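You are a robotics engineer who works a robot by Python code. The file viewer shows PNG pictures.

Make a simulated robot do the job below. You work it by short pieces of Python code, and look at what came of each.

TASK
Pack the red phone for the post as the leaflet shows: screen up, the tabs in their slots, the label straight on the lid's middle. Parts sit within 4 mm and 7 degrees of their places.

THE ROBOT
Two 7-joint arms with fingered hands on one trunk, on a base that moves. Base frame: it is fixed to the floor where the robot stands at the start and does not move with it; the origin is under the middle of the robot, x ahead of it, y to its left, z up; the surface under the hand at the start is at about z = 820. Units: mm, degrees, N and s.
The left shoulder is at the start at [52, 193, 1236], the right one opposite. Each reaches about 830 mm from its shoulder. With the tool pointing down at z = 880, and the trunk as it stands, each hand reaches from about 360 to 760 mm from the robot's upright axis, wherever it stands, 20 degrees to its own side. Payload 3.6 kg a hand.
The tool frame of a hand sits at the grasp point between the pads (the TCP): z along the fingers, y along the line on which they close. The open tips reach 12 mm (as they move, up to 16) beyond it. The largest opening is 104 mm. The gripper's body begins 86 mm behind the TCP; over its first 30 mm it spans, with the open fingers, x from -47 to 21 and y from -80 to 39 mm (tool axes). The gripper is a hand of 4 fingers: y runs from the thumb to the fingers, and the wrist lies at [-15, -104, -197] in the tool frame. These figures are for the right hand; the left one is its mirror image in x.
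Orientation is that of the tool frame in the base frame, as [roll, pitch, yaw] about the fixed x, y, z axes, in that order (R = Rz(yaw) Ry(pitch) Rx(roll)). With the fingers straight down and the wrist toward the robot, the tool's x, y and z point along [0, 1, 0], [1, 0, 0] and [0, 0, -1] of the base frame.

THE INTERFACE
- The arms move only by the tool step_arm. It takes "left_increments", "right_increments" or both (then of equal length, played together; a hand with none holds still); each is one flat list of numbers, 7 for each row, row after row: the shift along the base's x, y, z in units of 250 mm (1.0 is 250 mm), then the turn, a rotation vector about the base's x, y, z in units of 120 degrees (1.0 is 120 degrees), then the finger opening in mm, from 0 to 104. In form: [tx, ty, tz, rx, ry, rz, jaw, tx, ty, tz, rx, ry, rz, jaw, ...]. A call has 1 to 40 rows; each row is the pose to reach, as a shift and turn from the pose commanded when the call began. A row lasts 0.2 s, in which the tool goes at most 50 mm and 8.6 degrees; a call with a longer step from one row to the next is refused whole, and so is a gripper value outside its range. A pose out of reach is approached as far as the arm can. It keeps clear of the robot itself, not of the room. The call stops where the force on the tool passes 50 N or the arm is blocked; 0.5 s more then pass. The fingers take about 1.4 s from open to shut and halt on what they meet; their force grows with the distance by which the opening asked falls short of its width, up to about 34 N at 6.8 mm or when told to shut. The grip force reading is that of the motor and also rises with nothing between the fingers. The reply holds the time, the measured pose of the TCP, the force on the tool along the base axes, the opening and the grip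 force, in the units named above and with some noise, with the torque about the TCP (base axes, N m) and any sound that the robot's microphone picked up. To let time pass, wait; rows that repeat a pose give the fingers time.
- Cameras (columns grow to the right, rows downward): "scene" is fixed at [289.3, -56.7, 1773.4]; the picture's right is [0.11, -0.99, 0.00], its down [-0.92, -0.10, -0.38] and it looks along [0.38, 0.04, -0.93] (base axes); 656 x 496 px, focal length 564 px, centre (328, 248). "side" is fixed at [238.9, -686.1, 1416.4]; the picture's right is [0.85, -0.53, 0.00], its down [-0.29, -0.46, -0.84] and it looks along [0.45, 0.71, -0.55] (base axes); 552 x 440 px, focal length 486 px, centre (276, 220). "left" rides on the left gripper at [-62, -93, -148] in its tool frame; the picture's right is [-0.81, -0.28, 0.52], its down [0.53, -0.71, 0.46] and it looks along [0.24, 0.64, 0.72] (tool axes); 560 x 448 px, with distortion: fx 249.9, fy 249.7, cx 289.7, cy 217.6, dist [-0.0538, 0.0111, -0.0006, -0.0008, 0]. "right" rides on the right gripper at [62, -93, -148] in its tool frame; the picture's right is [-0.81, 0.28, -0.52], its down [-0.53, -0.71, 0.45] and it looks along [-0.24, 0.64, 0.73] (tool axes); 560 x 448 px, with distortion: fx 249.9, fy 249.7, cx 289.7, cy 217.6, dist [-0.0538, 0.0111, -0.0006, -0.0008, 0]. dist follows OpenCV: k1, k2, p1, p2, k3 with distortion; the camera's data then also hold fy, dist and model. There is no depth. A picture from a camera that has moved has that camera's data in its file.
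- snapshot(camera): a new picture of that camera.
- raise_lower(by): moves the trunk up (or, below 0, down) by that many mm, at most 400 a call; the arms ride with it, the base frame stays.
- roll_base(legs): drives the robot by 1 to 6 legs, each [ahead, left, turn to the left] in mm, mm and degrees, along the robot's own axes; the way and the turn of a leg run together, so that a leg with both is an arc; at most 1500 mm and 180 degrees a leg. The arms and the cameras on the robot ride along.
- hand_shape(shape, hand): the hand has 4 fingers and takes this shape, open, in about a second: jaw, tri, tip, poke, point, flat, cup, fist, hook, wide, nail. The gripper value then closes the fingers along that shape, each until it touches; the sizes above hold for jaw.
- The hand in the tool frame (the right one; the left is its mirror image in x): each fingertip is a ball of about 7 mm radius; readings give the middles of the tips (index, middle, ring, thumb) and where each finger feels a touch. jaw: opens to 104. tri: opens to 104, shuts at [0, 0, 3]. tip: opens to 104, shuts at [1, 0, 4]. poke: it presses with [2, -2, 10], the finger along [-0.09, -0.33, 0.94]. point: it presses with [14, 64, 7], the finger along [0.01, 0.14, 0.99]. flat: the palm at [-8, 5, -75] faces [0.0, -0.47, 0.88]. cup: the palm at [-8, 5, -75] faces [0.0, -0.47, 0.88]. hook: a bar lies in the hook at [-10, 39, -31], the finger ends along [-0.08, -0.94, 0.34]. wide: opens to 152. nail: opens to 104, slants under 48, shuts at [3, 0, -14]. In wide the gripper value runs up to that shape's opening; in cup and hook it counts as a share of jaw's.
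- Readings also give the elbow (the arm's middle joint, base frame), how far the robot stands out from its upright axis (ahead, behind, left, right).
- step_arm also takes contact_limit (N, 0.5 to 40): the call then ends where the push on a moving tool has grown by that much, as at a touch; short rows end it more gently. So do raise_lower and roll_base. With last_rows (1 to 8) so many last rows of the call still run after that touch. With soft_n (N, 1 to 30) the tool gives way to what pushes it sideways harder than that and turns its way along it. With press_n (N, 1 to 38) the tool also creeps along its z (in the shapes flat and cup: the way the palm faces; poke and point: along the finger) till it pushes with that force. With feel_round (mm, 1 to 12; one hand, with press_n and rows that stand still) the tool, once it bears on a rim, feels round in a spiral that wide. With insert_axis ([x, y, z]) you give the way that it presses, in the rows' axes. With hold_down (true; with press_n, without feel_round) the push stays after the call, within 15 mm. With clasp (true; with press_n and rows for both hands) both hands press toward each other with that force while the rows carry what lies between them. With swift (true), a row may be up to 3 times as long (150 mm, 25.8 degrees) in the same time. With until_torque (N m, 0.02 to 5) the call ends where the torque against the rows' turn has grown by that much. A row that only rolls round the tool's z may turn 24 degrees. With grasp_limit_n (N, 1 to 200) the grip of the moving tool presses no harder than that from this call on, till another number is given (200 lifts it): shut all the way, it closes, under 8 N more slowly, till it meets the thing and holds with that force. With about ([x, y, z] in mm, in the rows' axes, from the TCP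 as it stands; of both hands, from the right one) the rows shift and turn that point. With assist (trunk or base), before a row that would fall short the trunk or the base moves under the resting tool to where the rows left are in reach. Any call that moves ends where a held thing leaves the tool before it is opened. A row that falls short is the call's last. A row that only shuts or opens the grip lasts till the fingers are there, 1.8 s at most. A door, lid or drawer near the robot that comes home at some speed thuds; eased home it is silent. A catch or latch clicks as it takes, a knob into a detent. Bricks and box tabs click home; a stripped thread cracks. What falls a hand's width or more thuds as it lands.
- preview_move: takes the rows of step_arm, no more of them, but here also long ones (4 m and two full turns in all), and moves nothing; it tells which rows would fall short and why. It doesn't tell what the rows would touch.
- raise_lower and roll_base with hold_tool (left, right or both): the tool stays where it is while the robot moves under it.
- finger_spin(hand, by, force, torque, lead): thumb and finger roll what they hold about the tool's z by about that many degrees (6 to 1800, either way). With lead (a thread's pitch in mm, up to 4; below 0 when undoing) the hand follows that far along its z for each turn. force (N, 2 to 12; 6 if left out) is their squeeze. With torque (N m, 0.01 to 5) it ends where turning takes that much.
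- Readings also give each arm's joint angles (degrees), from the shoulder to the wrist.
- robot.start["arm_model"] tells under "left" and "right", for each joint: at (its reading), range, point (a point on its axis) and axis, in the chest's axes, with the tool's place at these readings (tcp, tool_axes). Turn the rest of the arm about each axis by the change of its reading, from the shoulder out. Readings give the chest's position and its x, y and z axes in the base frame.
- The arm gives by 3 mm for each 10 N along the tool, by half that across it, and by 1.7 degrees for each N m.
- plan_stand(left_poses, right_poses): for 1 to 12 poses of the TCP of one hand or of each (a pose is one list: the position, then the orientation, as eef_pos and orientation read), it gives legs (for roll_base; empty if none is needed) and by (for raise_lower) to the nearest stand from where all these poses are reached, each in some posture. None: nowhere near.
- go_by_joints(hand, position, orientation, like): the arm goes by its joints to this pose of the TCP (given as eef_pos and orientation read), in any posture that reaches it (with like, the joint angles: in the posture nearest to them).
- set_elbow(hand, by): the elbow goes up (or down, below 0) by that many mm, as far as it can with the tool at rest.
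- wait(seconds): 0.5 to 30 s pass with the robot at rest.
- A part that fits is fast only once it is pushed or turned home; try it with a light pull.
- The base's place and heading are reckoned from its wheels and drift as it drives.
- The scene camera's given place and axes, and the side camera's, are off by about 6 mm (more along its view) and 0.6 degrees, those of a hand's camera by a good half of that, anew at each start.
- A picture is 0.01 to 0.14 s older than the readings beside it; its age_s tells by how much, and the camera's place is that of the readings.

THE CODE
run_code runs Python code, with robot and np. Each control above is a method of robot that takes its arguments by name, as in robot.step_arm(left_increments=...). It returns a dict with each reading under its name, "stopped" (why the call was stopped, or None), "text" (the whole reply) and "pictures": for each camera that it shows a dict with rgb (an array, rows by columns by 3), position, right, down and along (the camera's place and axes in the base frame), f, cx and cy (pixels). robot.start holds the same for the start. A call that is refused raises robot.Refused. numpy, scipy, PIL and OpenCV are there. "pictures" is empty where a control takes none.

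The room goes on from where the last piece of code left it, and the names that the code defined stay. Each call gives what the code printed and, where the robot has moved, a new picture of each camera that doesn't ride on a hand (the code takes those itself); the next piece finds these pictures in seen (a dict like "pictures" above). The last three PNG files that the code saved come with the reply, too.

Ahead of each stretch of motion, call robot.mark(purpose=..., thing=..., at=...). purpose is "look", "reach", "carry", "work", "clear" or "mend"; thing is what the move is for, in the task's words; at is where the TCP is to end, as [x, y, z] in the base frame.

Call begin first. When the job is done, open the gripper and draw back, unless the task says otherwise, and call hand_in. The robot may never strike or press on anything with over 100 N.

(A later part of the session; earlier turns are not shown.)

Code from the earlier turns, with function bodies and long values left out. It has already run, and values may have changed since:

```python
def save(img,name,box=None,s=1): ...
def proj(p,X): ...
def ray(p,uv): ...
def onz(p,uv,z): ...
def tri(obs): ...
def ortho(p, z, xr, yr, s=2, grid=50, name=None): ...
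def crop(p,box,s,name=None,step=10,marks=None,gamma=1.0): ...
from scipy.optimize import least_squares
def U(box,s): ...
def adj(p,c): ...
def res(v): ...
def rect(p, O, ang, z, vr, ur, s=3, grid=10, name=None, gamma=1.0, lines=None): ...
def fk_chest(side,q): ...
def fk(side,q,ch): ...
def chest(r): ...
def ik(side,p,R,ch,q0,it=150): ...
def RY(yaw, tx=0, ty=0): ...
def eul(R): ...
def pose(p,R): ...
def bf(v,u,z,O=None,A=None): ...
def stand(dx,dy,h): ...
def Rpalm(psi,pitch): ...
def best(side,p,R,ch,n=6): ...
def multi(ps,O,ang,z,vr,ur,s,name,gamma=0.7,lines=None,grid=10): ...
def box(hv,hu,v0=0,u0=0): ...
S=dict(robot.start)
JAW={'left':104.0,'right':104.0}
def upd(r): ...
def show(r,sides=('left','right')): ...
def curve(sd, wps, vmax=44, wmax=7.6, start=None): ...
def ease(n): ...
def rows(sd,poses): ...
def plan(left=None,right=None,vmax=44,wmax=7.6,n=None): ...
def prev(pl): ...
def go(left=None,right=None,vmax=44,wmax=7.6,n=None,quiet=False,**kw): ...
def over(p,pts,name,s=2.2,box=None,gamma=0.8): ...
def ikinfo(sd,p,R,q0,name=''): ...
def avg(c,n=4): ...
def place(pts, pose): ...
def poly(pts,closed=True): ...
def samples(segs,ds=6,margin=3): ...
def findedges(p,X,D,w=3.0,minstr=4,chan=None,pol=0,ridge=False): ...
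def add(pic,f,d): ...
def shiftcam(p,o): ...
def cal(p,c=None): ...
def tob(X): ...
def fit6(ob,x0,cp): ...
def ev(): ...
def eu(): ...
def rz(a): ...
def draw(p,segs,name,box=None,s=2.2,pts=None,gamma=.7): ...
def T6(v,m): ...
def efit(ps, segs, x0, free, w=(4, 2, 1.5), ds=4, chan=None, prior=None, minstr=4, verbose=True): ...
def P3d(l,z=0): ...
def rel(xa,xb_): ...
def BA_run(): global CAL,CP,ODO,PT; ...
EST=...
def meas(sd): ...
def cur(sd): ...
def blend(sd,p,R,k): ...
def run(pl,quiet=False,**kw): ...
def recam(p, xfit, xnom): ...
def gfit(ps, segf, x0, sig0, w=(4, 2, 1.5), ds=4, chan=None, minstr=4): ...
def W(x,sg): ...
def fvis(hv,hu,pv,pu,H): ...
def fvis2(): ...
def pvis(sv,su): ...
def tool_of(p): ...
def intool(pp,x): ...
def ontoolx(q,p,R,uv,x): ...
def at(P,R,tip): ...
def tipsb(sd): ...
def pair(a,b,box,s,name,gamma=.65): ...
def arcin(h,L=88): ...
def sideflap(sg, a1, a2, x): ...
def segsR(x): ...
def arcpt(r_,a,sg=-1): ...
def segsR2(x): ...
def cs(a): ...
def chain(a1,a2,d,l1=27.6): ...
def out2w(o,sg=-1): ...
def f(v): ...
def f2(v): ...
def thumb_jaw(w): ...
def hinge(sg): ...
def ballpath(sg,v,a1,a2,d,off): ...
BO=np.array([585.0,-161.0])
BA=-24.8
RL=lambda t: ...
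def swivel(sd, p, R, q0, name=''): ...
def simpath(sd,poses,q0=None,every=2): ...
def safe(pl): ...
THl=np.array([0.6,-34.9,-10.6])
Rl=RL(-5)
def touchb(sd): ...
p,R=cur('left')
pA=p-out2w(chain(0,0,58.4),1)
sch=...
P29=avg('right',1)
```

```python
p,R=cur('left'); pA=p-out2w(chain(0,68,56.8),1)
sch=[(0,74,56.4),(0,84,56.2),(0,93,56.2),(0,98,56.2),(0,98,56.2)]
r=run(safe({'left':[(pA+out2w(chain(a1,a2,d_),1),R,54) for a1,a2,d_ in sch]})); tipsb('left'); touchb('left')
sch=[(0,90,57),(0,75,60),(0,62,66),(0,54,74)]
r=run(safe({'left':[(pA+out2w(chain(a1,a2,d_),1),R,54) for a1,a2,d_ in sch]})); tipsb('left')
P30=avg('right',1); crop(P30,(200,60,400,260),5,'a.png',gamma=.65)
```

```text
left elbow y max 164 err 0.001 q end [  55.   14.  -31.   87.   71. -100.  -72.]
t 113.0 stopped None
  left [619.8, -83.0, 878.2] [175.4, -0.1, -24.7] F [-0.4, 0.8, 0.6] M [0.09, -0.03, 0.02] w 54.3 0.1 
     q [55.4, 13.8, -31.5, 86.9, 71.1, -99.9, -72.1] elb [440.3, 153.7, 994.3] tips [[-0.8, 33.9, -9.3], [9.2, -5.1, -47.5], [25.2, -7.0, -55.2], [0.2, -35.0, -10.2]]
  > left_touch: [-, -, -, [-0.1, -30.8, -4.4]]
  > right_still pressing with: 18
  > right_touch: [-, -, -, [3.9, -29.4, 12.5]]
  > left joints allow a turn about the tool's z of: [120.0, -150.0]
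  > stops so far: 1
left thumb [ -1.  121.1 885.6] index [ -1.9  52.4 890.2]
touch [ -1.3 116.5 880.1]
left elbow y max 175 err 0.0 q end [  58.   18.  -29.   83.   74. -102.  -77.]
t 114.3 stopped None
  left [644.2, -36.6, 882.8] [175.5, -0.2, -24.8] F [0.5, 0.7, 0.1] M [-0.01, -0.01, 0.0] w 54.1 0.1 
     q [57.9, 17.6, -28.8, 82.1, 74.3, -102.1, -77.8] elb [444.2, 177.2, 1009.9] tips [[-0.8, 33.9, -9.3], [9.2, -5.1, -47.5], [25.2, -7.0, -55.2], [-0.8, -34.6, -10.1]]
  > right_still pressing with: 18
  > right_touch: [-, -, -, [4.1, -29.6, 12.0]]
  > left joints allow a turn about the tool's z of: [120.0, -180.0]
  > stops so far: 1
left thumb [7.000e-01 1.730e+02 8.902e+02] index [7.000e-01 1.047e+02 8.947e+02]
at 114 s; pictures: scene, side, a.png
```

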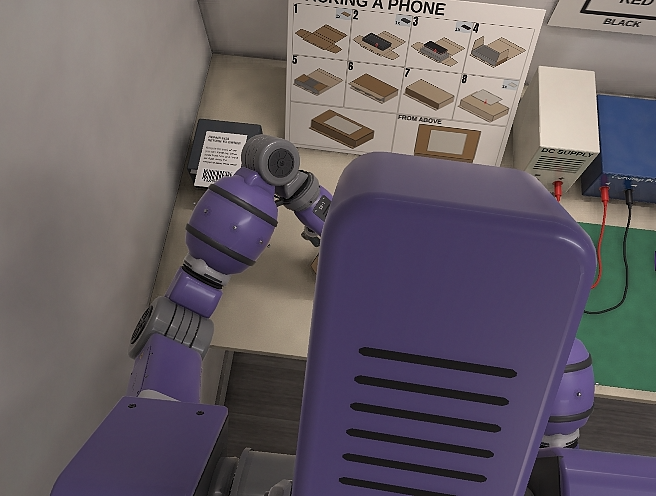

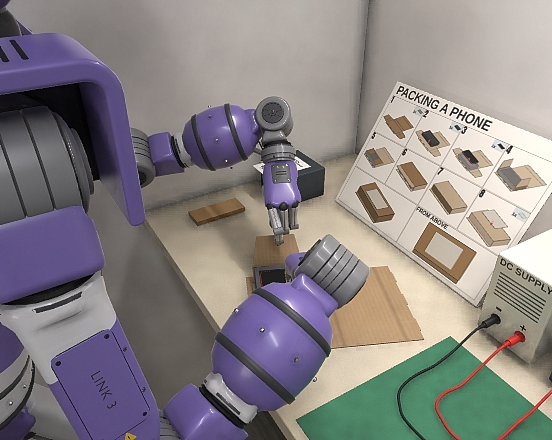

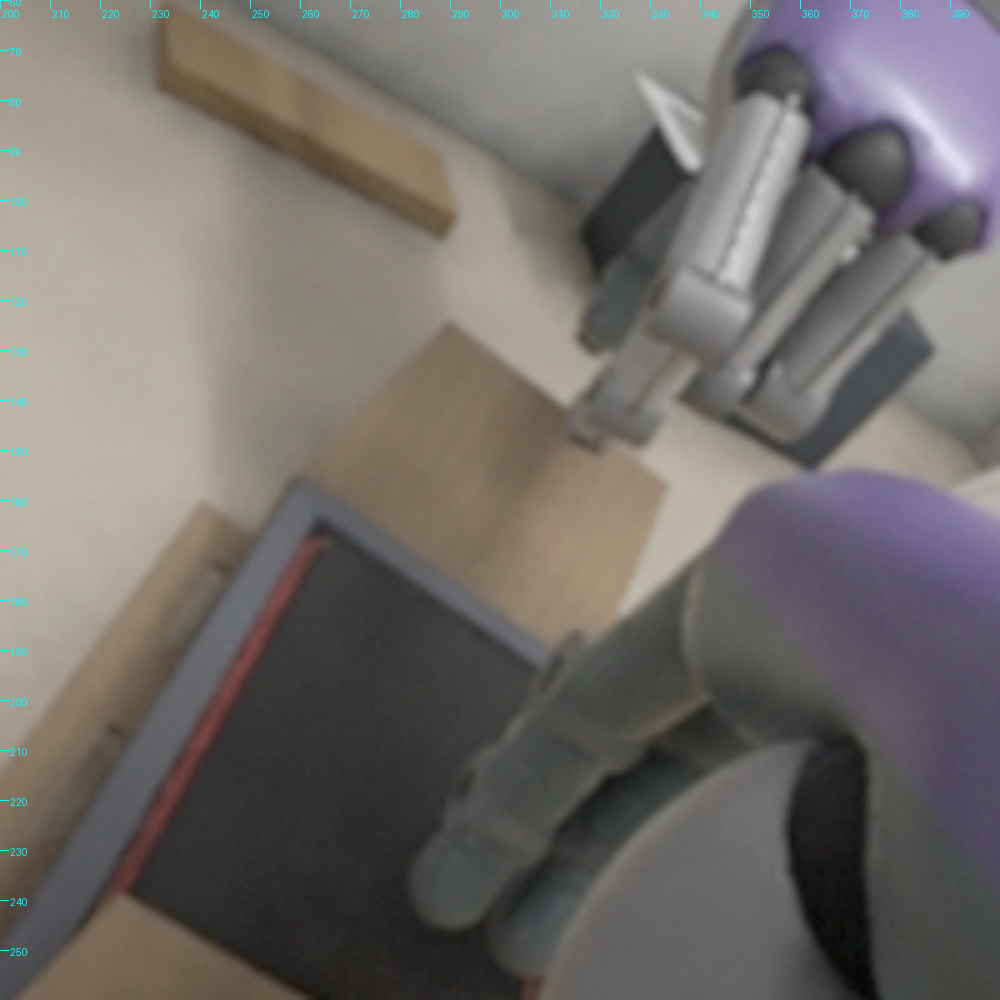

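```python
qR=cal(P30); a=U((200,60),5); XB=np.array([*BO,820.6,0,0,BA])
ob=[(qR,a(450,321),'ef'),(qR,a(669,486),'eb')]
def fl(v):
    d=sideflap(1,v[0],v[1],XB); return np.concatenate([proj(q,d[k])-uv for q,uv,k in ob]+[[v[0]/3]])
s=least_squares(fl,[0,55]); print(s.x,s.fun.round(1)); d=sideflap(1,*s.x,XB); print({k:tob(v).round(1) for k,v in d.items()})
r=upd(robot.hand_shape(shape='jaw',hand='left')); JAW['left']=104; show(r); tipsb('left')
```

```text
[-1.06441442 52.52114345] [-1.1 -0.9 -0.  -0.3 -0.4]
{'hf': array([-49.7,  95.8, 820.6]), 'hb': array([ 49.7,  95.8, 820.6]), 'kf': array([-49.7, 123.4, 820.1]), 'kb': array([ 49.7, 123.4, 820.1]), 'ef': array([-37.5, 160.1, 868. ]), 'eb': array([ 37.5, 160.1, 868. ])}
t 115.2 stopped None
  left [643.9, -36.8, 882.7] [175.5, -0.2, -24.8] F [-0.3, -0.1, 1.0] M [-0.01, 0.02, 0.01] w 97.7 0.0 
     q [57.9, 17.6, -28.8, 82.1, 74.2, -102.0, -77.8] elb [444.2, 177.2, 1009.9] tips [[-5.8, 58.0, 2.7], [11.8, 56.3, 5.9], [28.4, 52.9, 1.9], [-2.2, -59.5, 2.0]]
  right [580.9, -203.5, 864.2] [171.1, 0.0, 154.9] F [-0.9, -2.7, 17.8] M [-0.44, 0.26, 0.03] w 36.1 0.1 
     q [21.2, 16.1, -3.0, 119.5, 53.3, -86.4, -45.5] elb [271.9, -373.0, 936.0] tips [[5.9, 25.3, 3.9], [-10.6, 25.8, 3.6], [-27.5, 26.6, 0.2], [1.0, -24.2, 2.2]]
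  > right_still pressing with: 18
  > right_touch: [-, -, -, [3.5, -29.4, 11.2]]
  > stops so far: 1
left thumb [-8.000e-01  1.966e+02  8.760e+02] index [ -4.4  79.4 884.5]
at 116 s; pictures: scene, side
```

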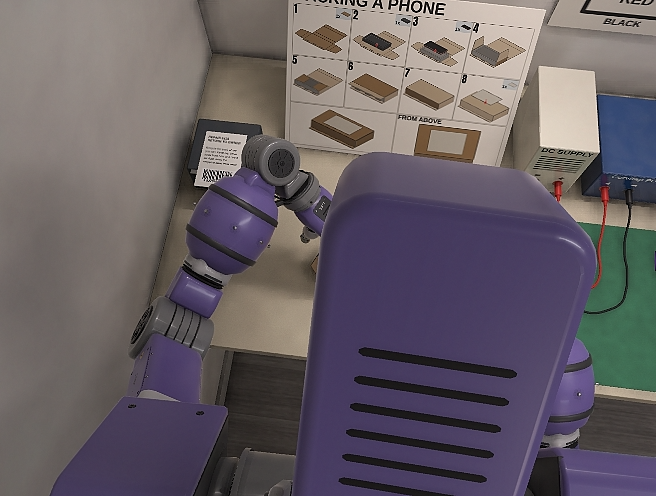

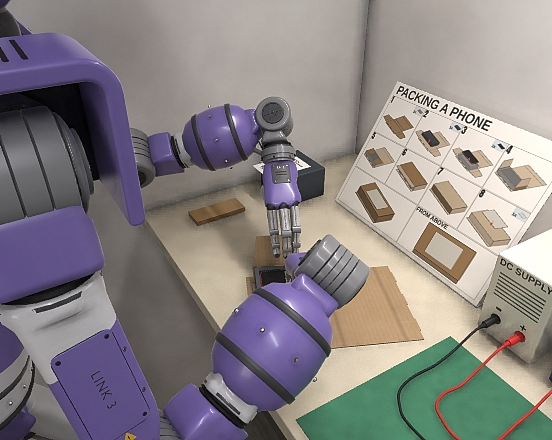

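```python
R25=RL(-25); T80=np.array([0,-47.3,2.6]); R20l=RL(-20)
robot.mark(purpose='work',thing='left side wall of the box',at=[float(v) for v in at(bf(0,99,844),R20l,T80)])
pl=plan(left=[(at(bf(0,180,848),R25,T80),R25,84),(at(bf(0,166,832),R25,T80),R25,80),(at(bf(0,146,831.3),R25,T80),R25,80)],vmax=16,wmax=6)
sch=[(0,75,12.7),(10,78,12),(22,84,11),(36,94,9),(50,106,6),(64,118,2)]
ps=[(at(ballpath(1,0,a1,a2,d_,7.8),RL(t),T80),RL(t),80) for (a1,a2,d_),t in zip(sch,(-25,-25,-24,-23,-22,-21))]
ps+=[(at(bf(0,108.5,845.5),R20l,T80),R20l,80),(at(bf(0,104,844.5),R20l,T80),R20l,80)]
pl['left']+=ps
r=run(safe(pl)); tipsb('left'); touchb('left')
if not r['stopped']:
    r=run({'left':[(at(bf(0,u_,843.5),R20l,T80),R20l,80) for u_ in (101.5,99,97,95.5)]},contact_limit=4); tipsb('left'); touchb('left')
P31=avg('right',1); crop(P31,(200,60,400,260),5,'a.png',gamma=.65)
```

```text
left elbow y max 175 err 0.001 q end [ 52.  11. -27.  78.  80. -97. -81.]
t 120.2 stopped None
  left [611.5, -102.5, 865.4] [160.7, 0.3, -24.7] F [2.9, 7.5, 4.0] M [0.39, -0.16, -0.02] w 79.4 0.1 
     q [53.2, 13.4, -29.9, 78.1, 82.8, -95.0, -80.5] elb [429.8, 154.7, 991.3] tips [[-6.0, 48.0, 4.0], [11.3, 46.9, 3.2], [27.8, 46.8, 0.1], [-0.3, -51.6, 1.9]]
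  > left_touch: [-, -, [27.6, 61.2, -18.1], [-2.3, -54.0, 8.8]]
  > right_still pressing with: 18
  > right_touch: [-, [-13.5, 57.6, -28.9], -, [4.4, -28.5, 12.2]]
  > left joints allow a turn about the tool's z of: [110.0, -160.0]
  > stops so far: 1
left thumb [ -1.  112.3 846.6] index [ -6.3  17.6 877.5]
touch [ 27.4  12.5 902.6]
touch [ -3.  112.3 839.3]
t 121.1 stopped stopped in row 2 (left hand): the force on the tool changed by as much as was asked (hand on the other arm); the commanded pose now lies on the row's line, as far along as the tool got
  left [612.1, -101.2, 867.4] [161.4, 0.0, -24.5] F [2.7, 5.6, 3.3] M [0.27, -0.04, 0.03] w 79.3 0.1 
     q [53.4, 13.6, -30.0, 78.8, 82.4, -95.0, -79.9] elb [429.8, 154.7, 991.3] tips [[-6.0, 48.0, 4.0], [11.3, 46.9, 3.2], [27.5, 48.5, 1.2], [0.2, -42.7, 4.6]]
  > left_touch: [-, -, [27.5, 61.0, -16.9], [-2.3, -47.7, 11.4]]
  > right_still pressing with: 18
  > right_touch: [-, [-14.7, 58.4, -30.4], -, [4.2, -29.3, 11.0]]
  > left joints allow a turn about the tool's z of: [110.0, -170.0]
  > stops so far: 1
  > stopped in row 2 (left hand): the force on the tool changed by as much as was asked (hand on the other arm); the commanded pose now lies on the row's line, as far along as the tool got
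left thumb [-5.000e-01  1.047e+02  8.494e+02] index [ -6.2  18.9 878.9]
touch [ 27.3  13.4 902.9]
touch [ -3.  107.2 841.4]
at 121 s; pictures: scene, side, a.png
```

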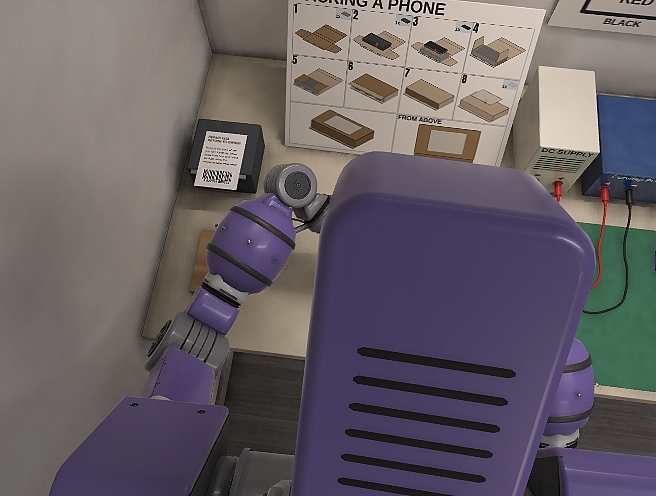

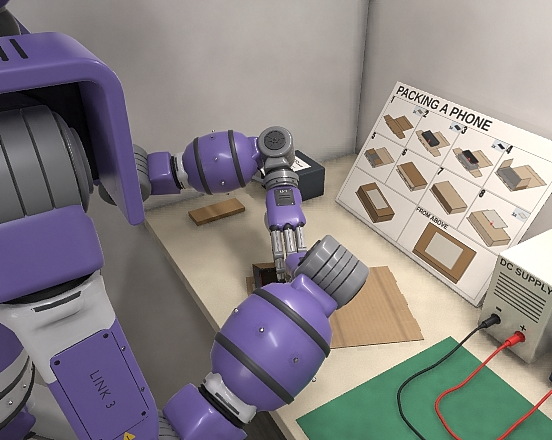

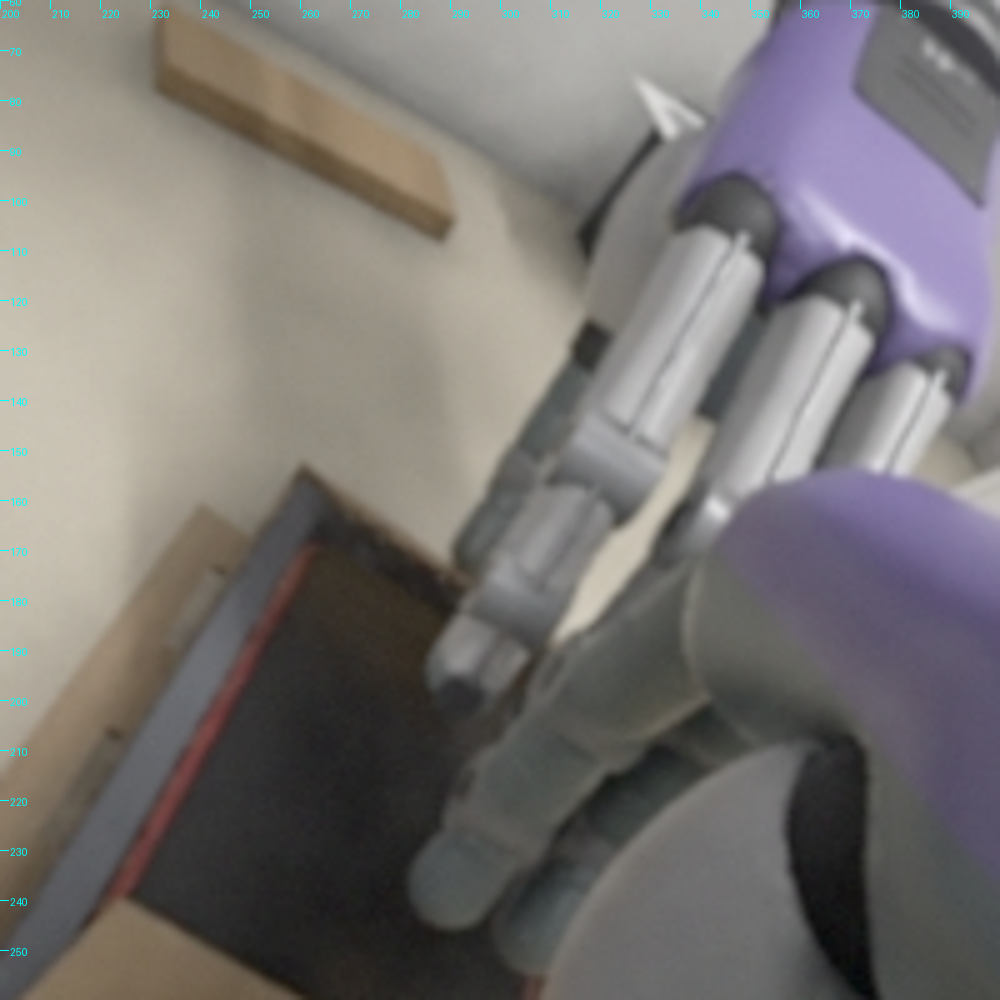

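```python
Ps=avg('side',3); Pr=avg('right',3)
qR=cal(Pr); qS=cal(Ps)
def flapsegs(sg,a1,a2):
    d=sideflap(sg,a1,a2,XB); return poly([d[k] for k in('hf','kf','ef','eb','kb','hb')])+[(d['kf'],d['kb'])]
crop(Pr,(240,125,330,225),11,'a.png',gamma=.5)
crop(Ps,(235,215,325,305),11,'b.png',gamma=.6)
for a1,a2 in((60,145),(60,175),(90,150),(75,150)):
    d=sideflap(1,a1,a2,XB); print(a1,a2,'right',proj(qR,d['kf']).round(1),proj(qR,d['ef']).round(1),'side',proj(qS,d['kf']).round(1),proj(qS,d['ef']).round(1))
```

```text
60 145 right [260.4 148.8] [274.1 152. ] side [251.7 263. ] [260.4 264.1]
60 175 right [260.4 148.8] [256.7 177.9] side [251.7 263. ] [261.4 280.8]
90 150 right [258.6 151.6] [269.5 160.6] side [252.3 265.9] [261.4 270.3]
75 150 right [259.9 149.5] [270.9 157.7] side [252. 264.] [261.  268.2]
at 121 s; pictures: a.png, b.png
```

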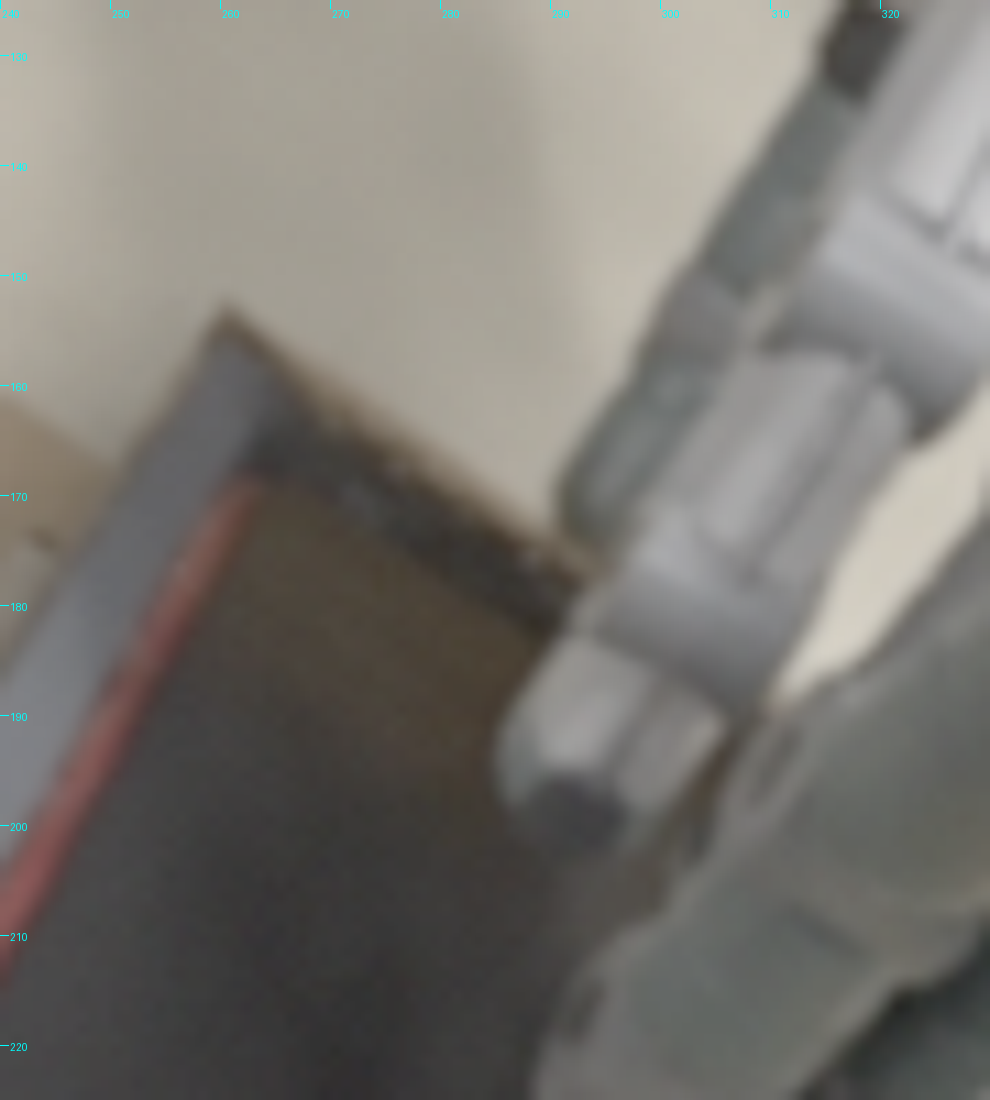

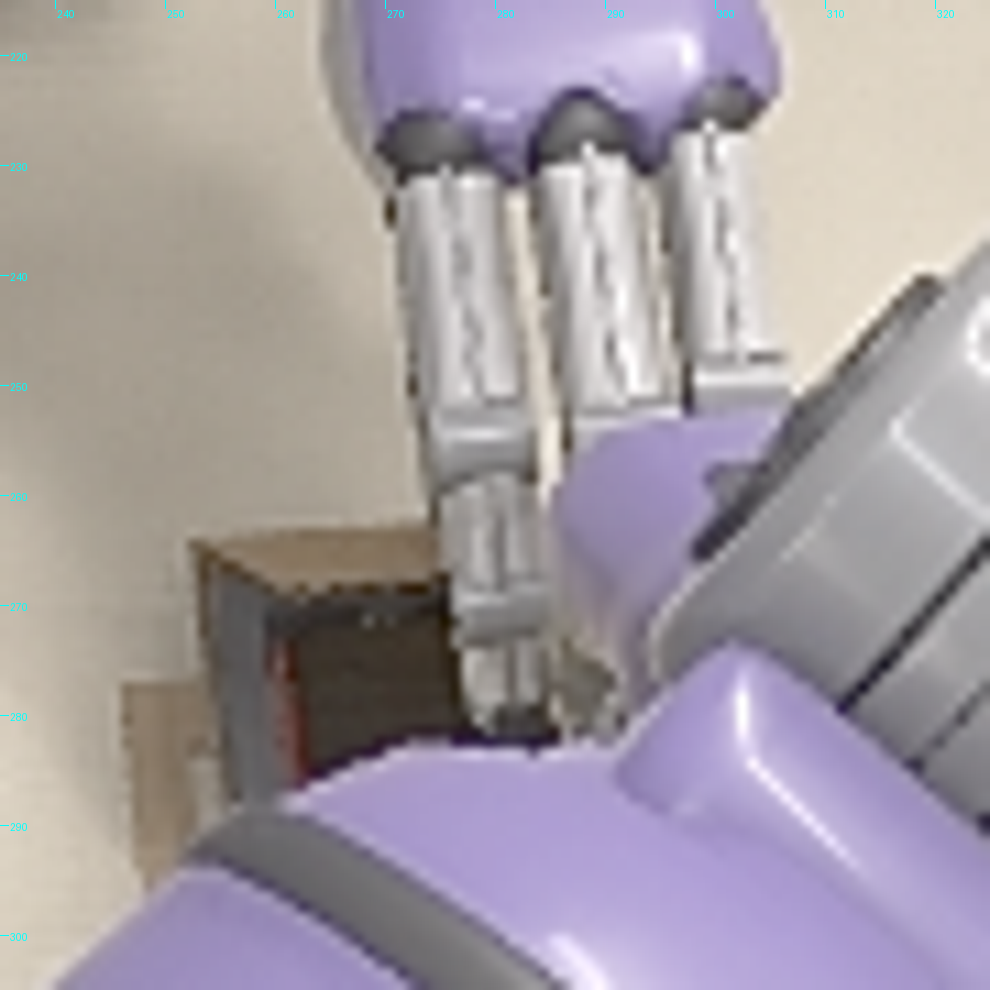

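```python
Rr=RY(180+BA,-24); T0=np.array([0,-8,3.])
T76=np.array([0,-45.3,2.6])
robot.mark(purpose='mend',thing='left side wall of the box',at=[float(v) for v in at(bf(0,137,830.5),R25,T76)])
pr,Rr0=cur('right'); th=pr+Rr0@np.array([0,-25.3,3.4]); print(tob(th))
pl=plan(left=[(at(bf(0,126,849),R20l,T80),R20l,80),(at(bf(0,142,838),R25,T76),R25,76),(at(bf(0,139,831),R25,T76),R25,76)],
        right=[(at(th+[0,0,2.5],Rr0,thumb_jaw(36)),Rr0,36),(at(bf(25,-76,859.5),Rr,T0),Rr,2)],vmax=10,wmax=4)
r=run(safe(pl)); tipsb('left'); tipsb('right'); touchb('left'); touchb('right')
p,R=cur('right')
r=run({'right':[(p,R,2)]*5},press_n=16,hold_down=True); touchb('right')
P32=avg('right',1); Ps=avg('side',1); crop(P32,(180,100,400,360),4,'a.png',gamma=.6); crop(Ps,(235,215,335,335),8,'b.png',gamma=.6)
```

```text
[ 13.32053261 -65.74610556 858.66948185]
left elbow y max 163 err 0.0 q end [ 55.  14. -27.  67.  88. -98. -91.]
t 122.9 stopped None
  left [628.0, -73.2, 851.7] [154.5, 0.0, -24.9] F [0.0, 1.4, 5.0] M [0.28, -0.07, 0.03] w 77.5 0.1 
     q [55.1, 14.1, -26.5, 66.3, 88.1, -97.9, -91.0] elb [438.4, 159.9, 995.2] tips [[-5.7, 44.9, 4.0], [10.3, 45.1, 3.7], [27.7, 46.1, -0.8], [0.0, -45.5, 3.0]]
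  right [578.9, -233.7, 858.1] [155.4, -0.3, 155.4] F [-0.2, 0.2, 0.6] M [0.0, 0.01, 0.01] w 7.8 0.0 
     q [14.0, 16.9, 8.6, 112.3, 74.1, -78.7, -63.7] elb [238.4, -384.8, 939.7] tips [[9.2, 4.4, -0.8], [-11.7, 5.6, -0.3], [-26.6, 10.9, -0.5], [0.1, 13.7, -8.1]]
  > left_touch: [-, -, -, [-3.6, -51.6, 10.7]]
  > left joints allow a turn about the tool's z of: [90.0, -180.0]
  > right joints allow a turn about the tool's z of: [50.0, -240.0]
  > stops so far: 1
left thumb [  2.3 137.5 829.4] index [ -3.6  55.5 867.4]
right thumb [ 24.9 -59.5 871.2] index [ 15.8 -64.9 860.7]
touch [ -1.3 139.7 819.8]
touch [ 39.8 -28.1 910. ]
touch [ 20.7 -90.6 835.9]
t 124.6 stopped None
  right [580.3, -229.9, 857.0] [154.9, 0.2, 155.4] F [-0.9, 2.5, 17.8] M [-0.05, -0.19, 0.03] w 0.2 33.8 
     q [14.2, 16.5, 8.0, 111.8, 74.0, -77.9, -64.5] elb [237.3, -384.0, 937.5] tips [[6.1, 1.9, 1.4], [-12.9, 0.9, 1.3], [-27.4, 3.5, -0.5], [-2.1, 14.4, -5.1]]
  > left_mean force: [0.2, 1.41, 5.49]
  > left_touch: [-, -, -, [-3.4, -52.6, 11.1]]
  > right_mean force: [-0.6, 1.79, 12.59]
  > right_still pressing with: 16
  > right_touch: [-, [-11.0, 1.7, 4.7], -, -]
  > right joints allow a turn about the tool's z of: [40.0, -240.0]
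  > stops so far: 1
touch [ 35.6 -60.9 853.5]
at 125 s; pictures: scene, side, a.png, b.png
```

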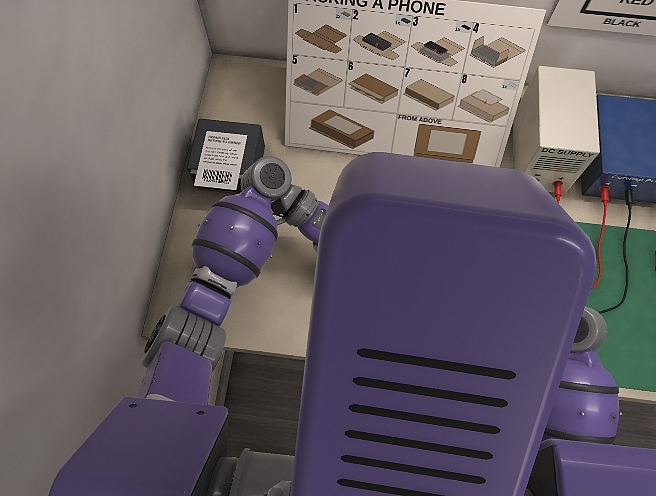

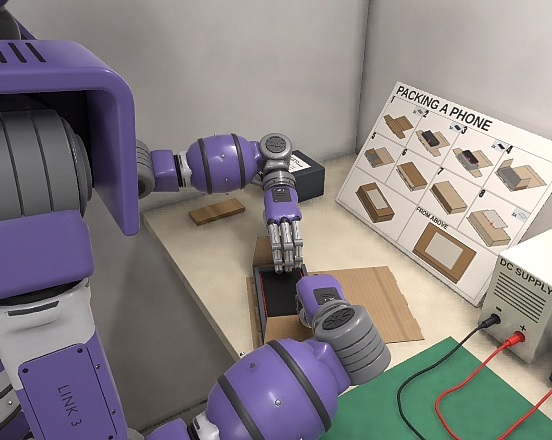

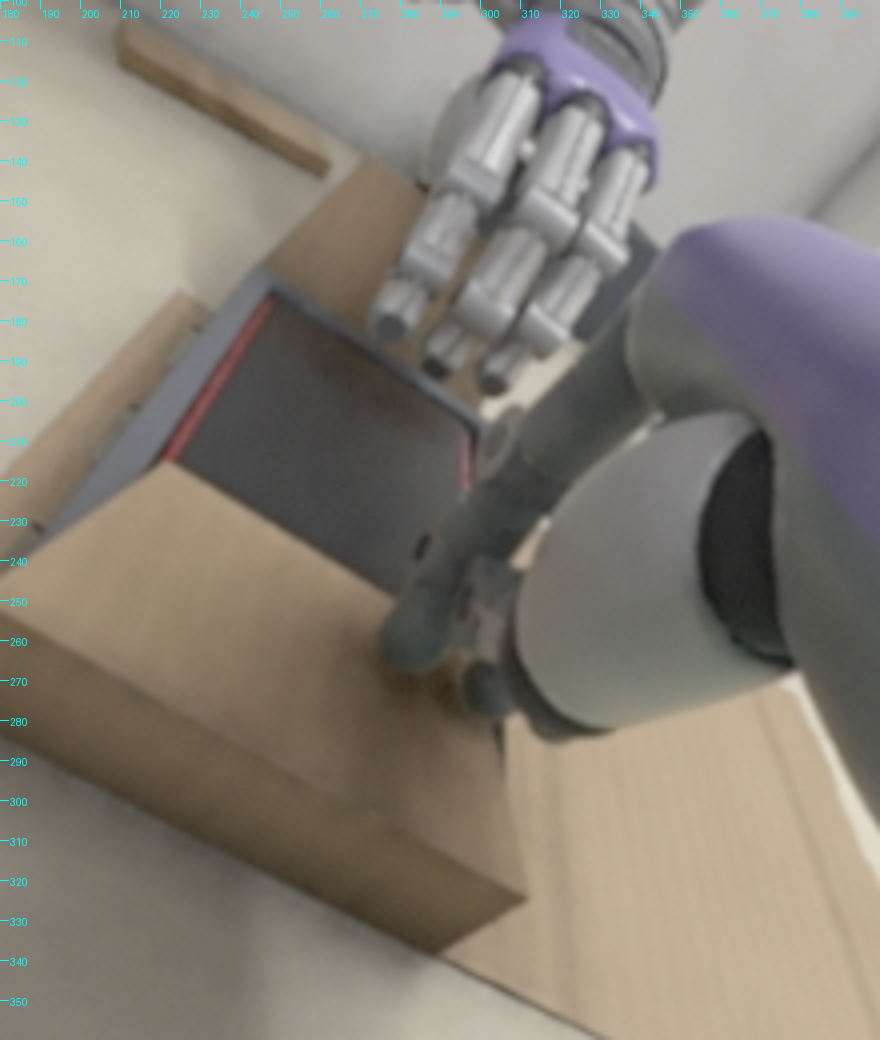

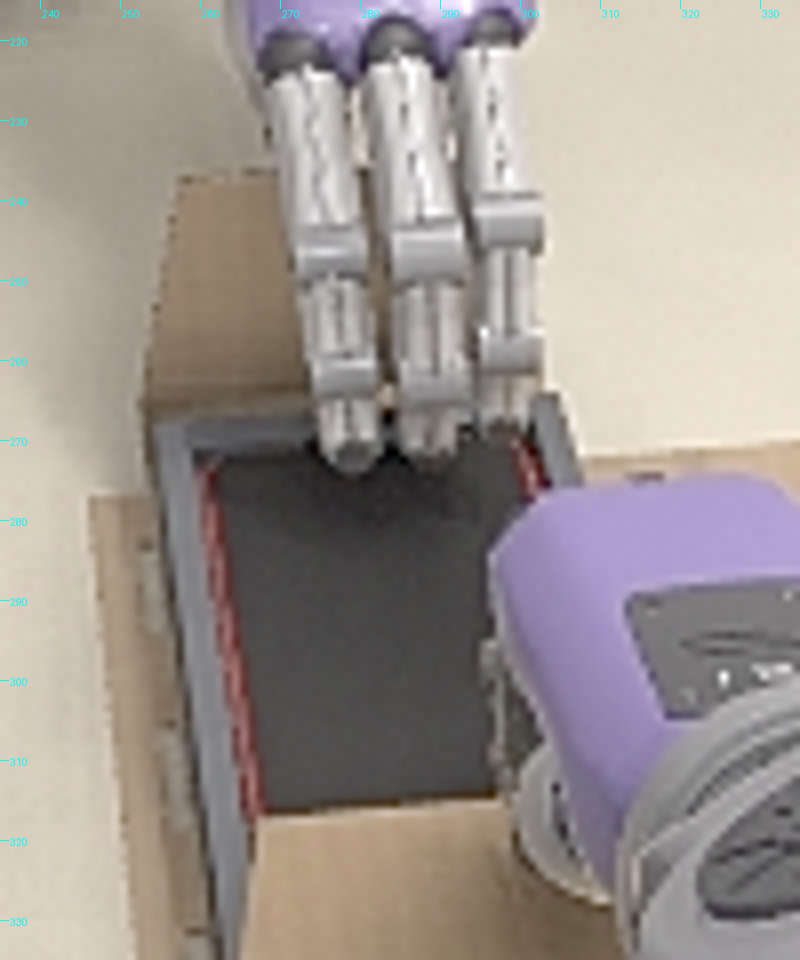

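```python
qR=cal(P32); qS=cal(Ps); a=U((180,100),4); b=U((235,215),8)
ob=[(qR,a(366,157),'ef'),(qS,b(180,177),'ef'),(qS,b(140,398),'kf')]
def fl(v):
    d=sideflap(1,v[0],v[1],XB); return np.concatenate([proj(q,d[k])-uv for q,uv,k in ob])
s=least_squares(fl,[15,75]); print(s.x,s.fun.round(1)); d=sideflap(1,*s.x,XB); print({k:tob(v).round(1) for k,v in d.items()})
print(proj(qS,bf(-63.9,95.8,821.4)),b(90,497), proj(qR,bf(-63.9,95.8,821.4)),a(185,291))
```

```text
[12.29343633 79.94480734] [-0.7 -1.4 -1.1  0.3 -1.1  1.4]
{'hf': array([-49.7,  95.8, 820.6]), 'hb': array([ 49.7,  95.8, 820.6]), 'kf': array([-49.7, 122.8, 826.5]), 'kb': array([ 49.7, 122.8, 826.5]), 'ef': array([-37.5, 133.3, 885.9]), 'eb': array([ 37.5, 133.3, 885.9])}
[245.2473456 277.6782471] (246.25, 277.125) [223.26911656 171.90600043] (226.25, 172.75)
at 125 s; pictures: none, as the robot has not moved
```

```python
T76=np.array([0,-45.4,3.0])
sch=[(12,27.6,(10.5,3.6),-25),(12,26.2,(8.2,3.8),-25),(15,25.4,(8.0,3.4),-25),(24,25.4,(7.8,2.6),-26),(36,25.4,(7.6,2.0),-27),(50,25.6,(7.5,1.2),-28),(64,26,(7.5,.3),-28),(77,26.4,(7.6,-.8),-27),(86,26.6,(7.7,-1.6),-26),(86,26.6,(7.7,-1.6),-26)]
ps=[(at(hinge(1)+1.5*ev()+out2w(rr*cs(a1)+np.array(o),1),RL(t),T76),RL(t),76) for a1,rr,o,t in sch]
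EST['left']=(meas('left')[0]+[0,0,-1.0],meas('left')[1])
robot.mark(purpose='work',thing='left side wall of the box',at=[float(v) for v in ps[-1][0]])
r=run(safe({'left':ps})); tipsb('left'); touchb('left')
P33=avg('right',1); Ps=avg('side',1); crop(P33,(180,100,400,360),4,'a.png',gamma=.6); crop(Ps,(235,215,335,335),8,'b.png',gamma=.6)
```

```text
left elbow y max 157 err 0.001 q end [ 53.  13. -27.  73.  88. -96. -85.]
t 127.1 stopped None
  left [613.4, -103.1, 867.6] [153.7, 0.2, -24.6] F [0.3, 1.3, 0.8] M [0.04, -0.06, -0.01] w 72.9 0.1 
     q [53.2, 12.4, -27.0, 72.7, 87.6, -96.2, -85.0] elb [429.0, 148.0, 989.8] tips [[-5.7, 44.9, 4.0], [10.3, 45.1, 3.7], [27.7, 46.1, -0.8], [-0.2, -40.1, 4.0]]
  > left_touch: [-, -, -, [-0.2, -36.1, 6.3]]
  > right_still pressing with: 16
  > right_touch: [-, [-9.2, 1.4, 3.4], -, -]
  > left joints allow a turn about the tool's z of: [100.0, -170.0]
  > stops so far: 1
left thumb [  1.1  98.6 846.2] index [ -4.   22.4 883.9]
touch [  1.1  94.  846. ]
at 127 s; pictures: scene, side, a.png, b.png
```

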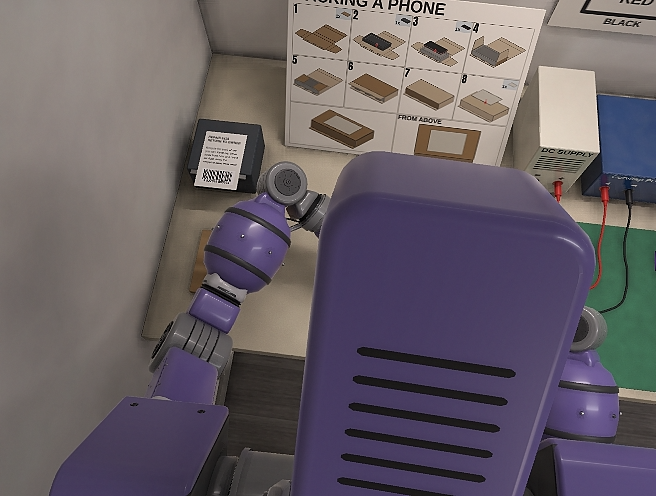

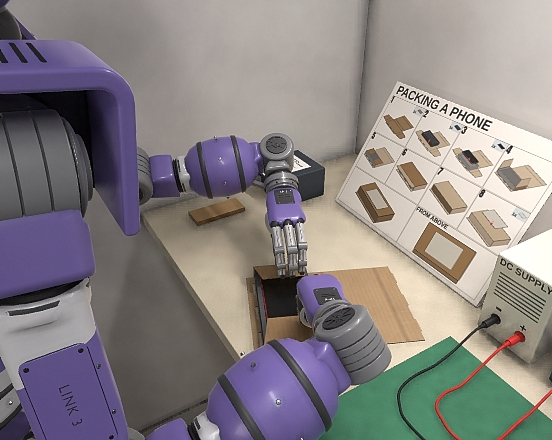

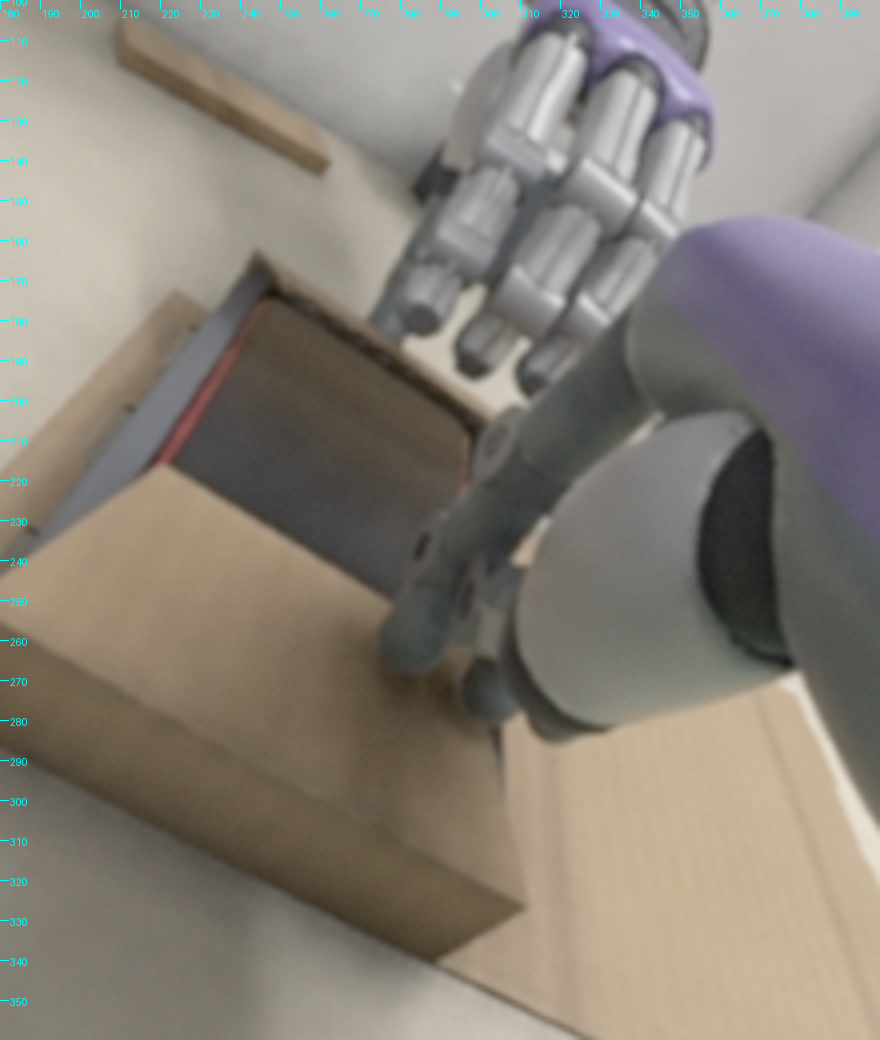

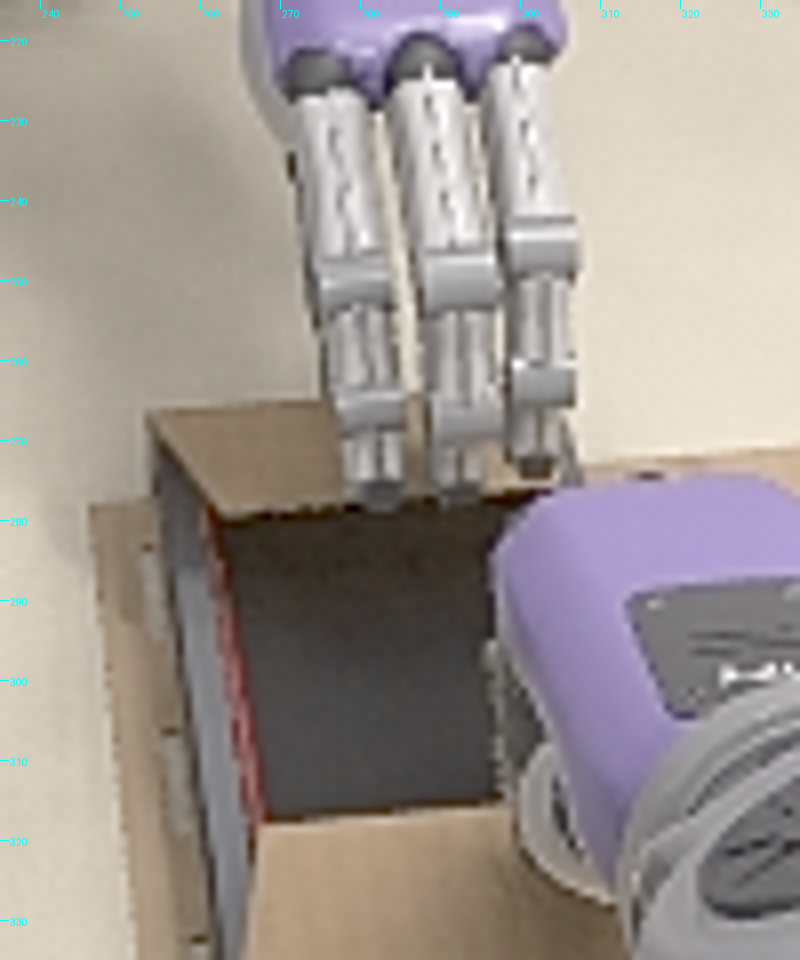

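```python
qS=cal(Ps); b=U((235,215),8)
dl=np.array(b(90,506))-proj(qS,bf(-63.9,95.8,821.4)); print('lip offset px',dl)
ob=[(qS,np.array(b(218,518))-dl,'ef'),(qS,np.array(b(145,410))-dl,'kf')]
s=least_squares(fl,[85,155]); print(s.x,s.fun.round(1))
p,R=cur('left')
r=run({'left':[(p-d*eu()+[0,0,-.25*d],R,76) for d in (1.5,3,4.5,6)]},contact_limit=4); tipsb('left'); touchb('left')
Ps=avg('side',1); P34=avg('right',1); crop(P34,(120,140,400,380),4,'a.png',gamma=.6); crop(Ps,(235,245,345,375),8,'b.png',gamma=.6)
```

```text
lip offset px [1.0026544 0.5717529]
[ 87.69787396 166.00528781] [ 0.6 -0.   0.1 -0.1]
t 128.4 stopped None
  left [610.6, -107.2, 867.4] [153.8, 0.1, -24.6] F [0.9, 2.0, 0.9] M [0.08, -0.01, 0.0] w 77.8 0.1 
     q [52.7, 12.1, -27.3, 73.4, 87.2, -95.7, -84.5] elb [430.8, 147.5, 990.1] tips [[-5.7, 44.9, 4.0], [10.3, 45.1, 3.7], [27.7, 46.1, -0.8], [0.3, -47.5, 3.1]]
  > left_touch: [-, -, -, [-0.8, -43.3, 5.7]]
  > right_still pressing with: 16
  > right_touch: [-, [-10.6, 0.1, 3.6], -, -]
  > left joints allow a turn about the tool's z of: [100.0, -170.0]
  > stops so far: 1
left thumb [8.000e-01 1.008e+02 8.436e+02] index [ -4.9  17.5 883.6]
touch [-3.000e-01  9.590e+01  8.432e+02]
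at 128 s; pictures: scene, side, a.png, b.png
```

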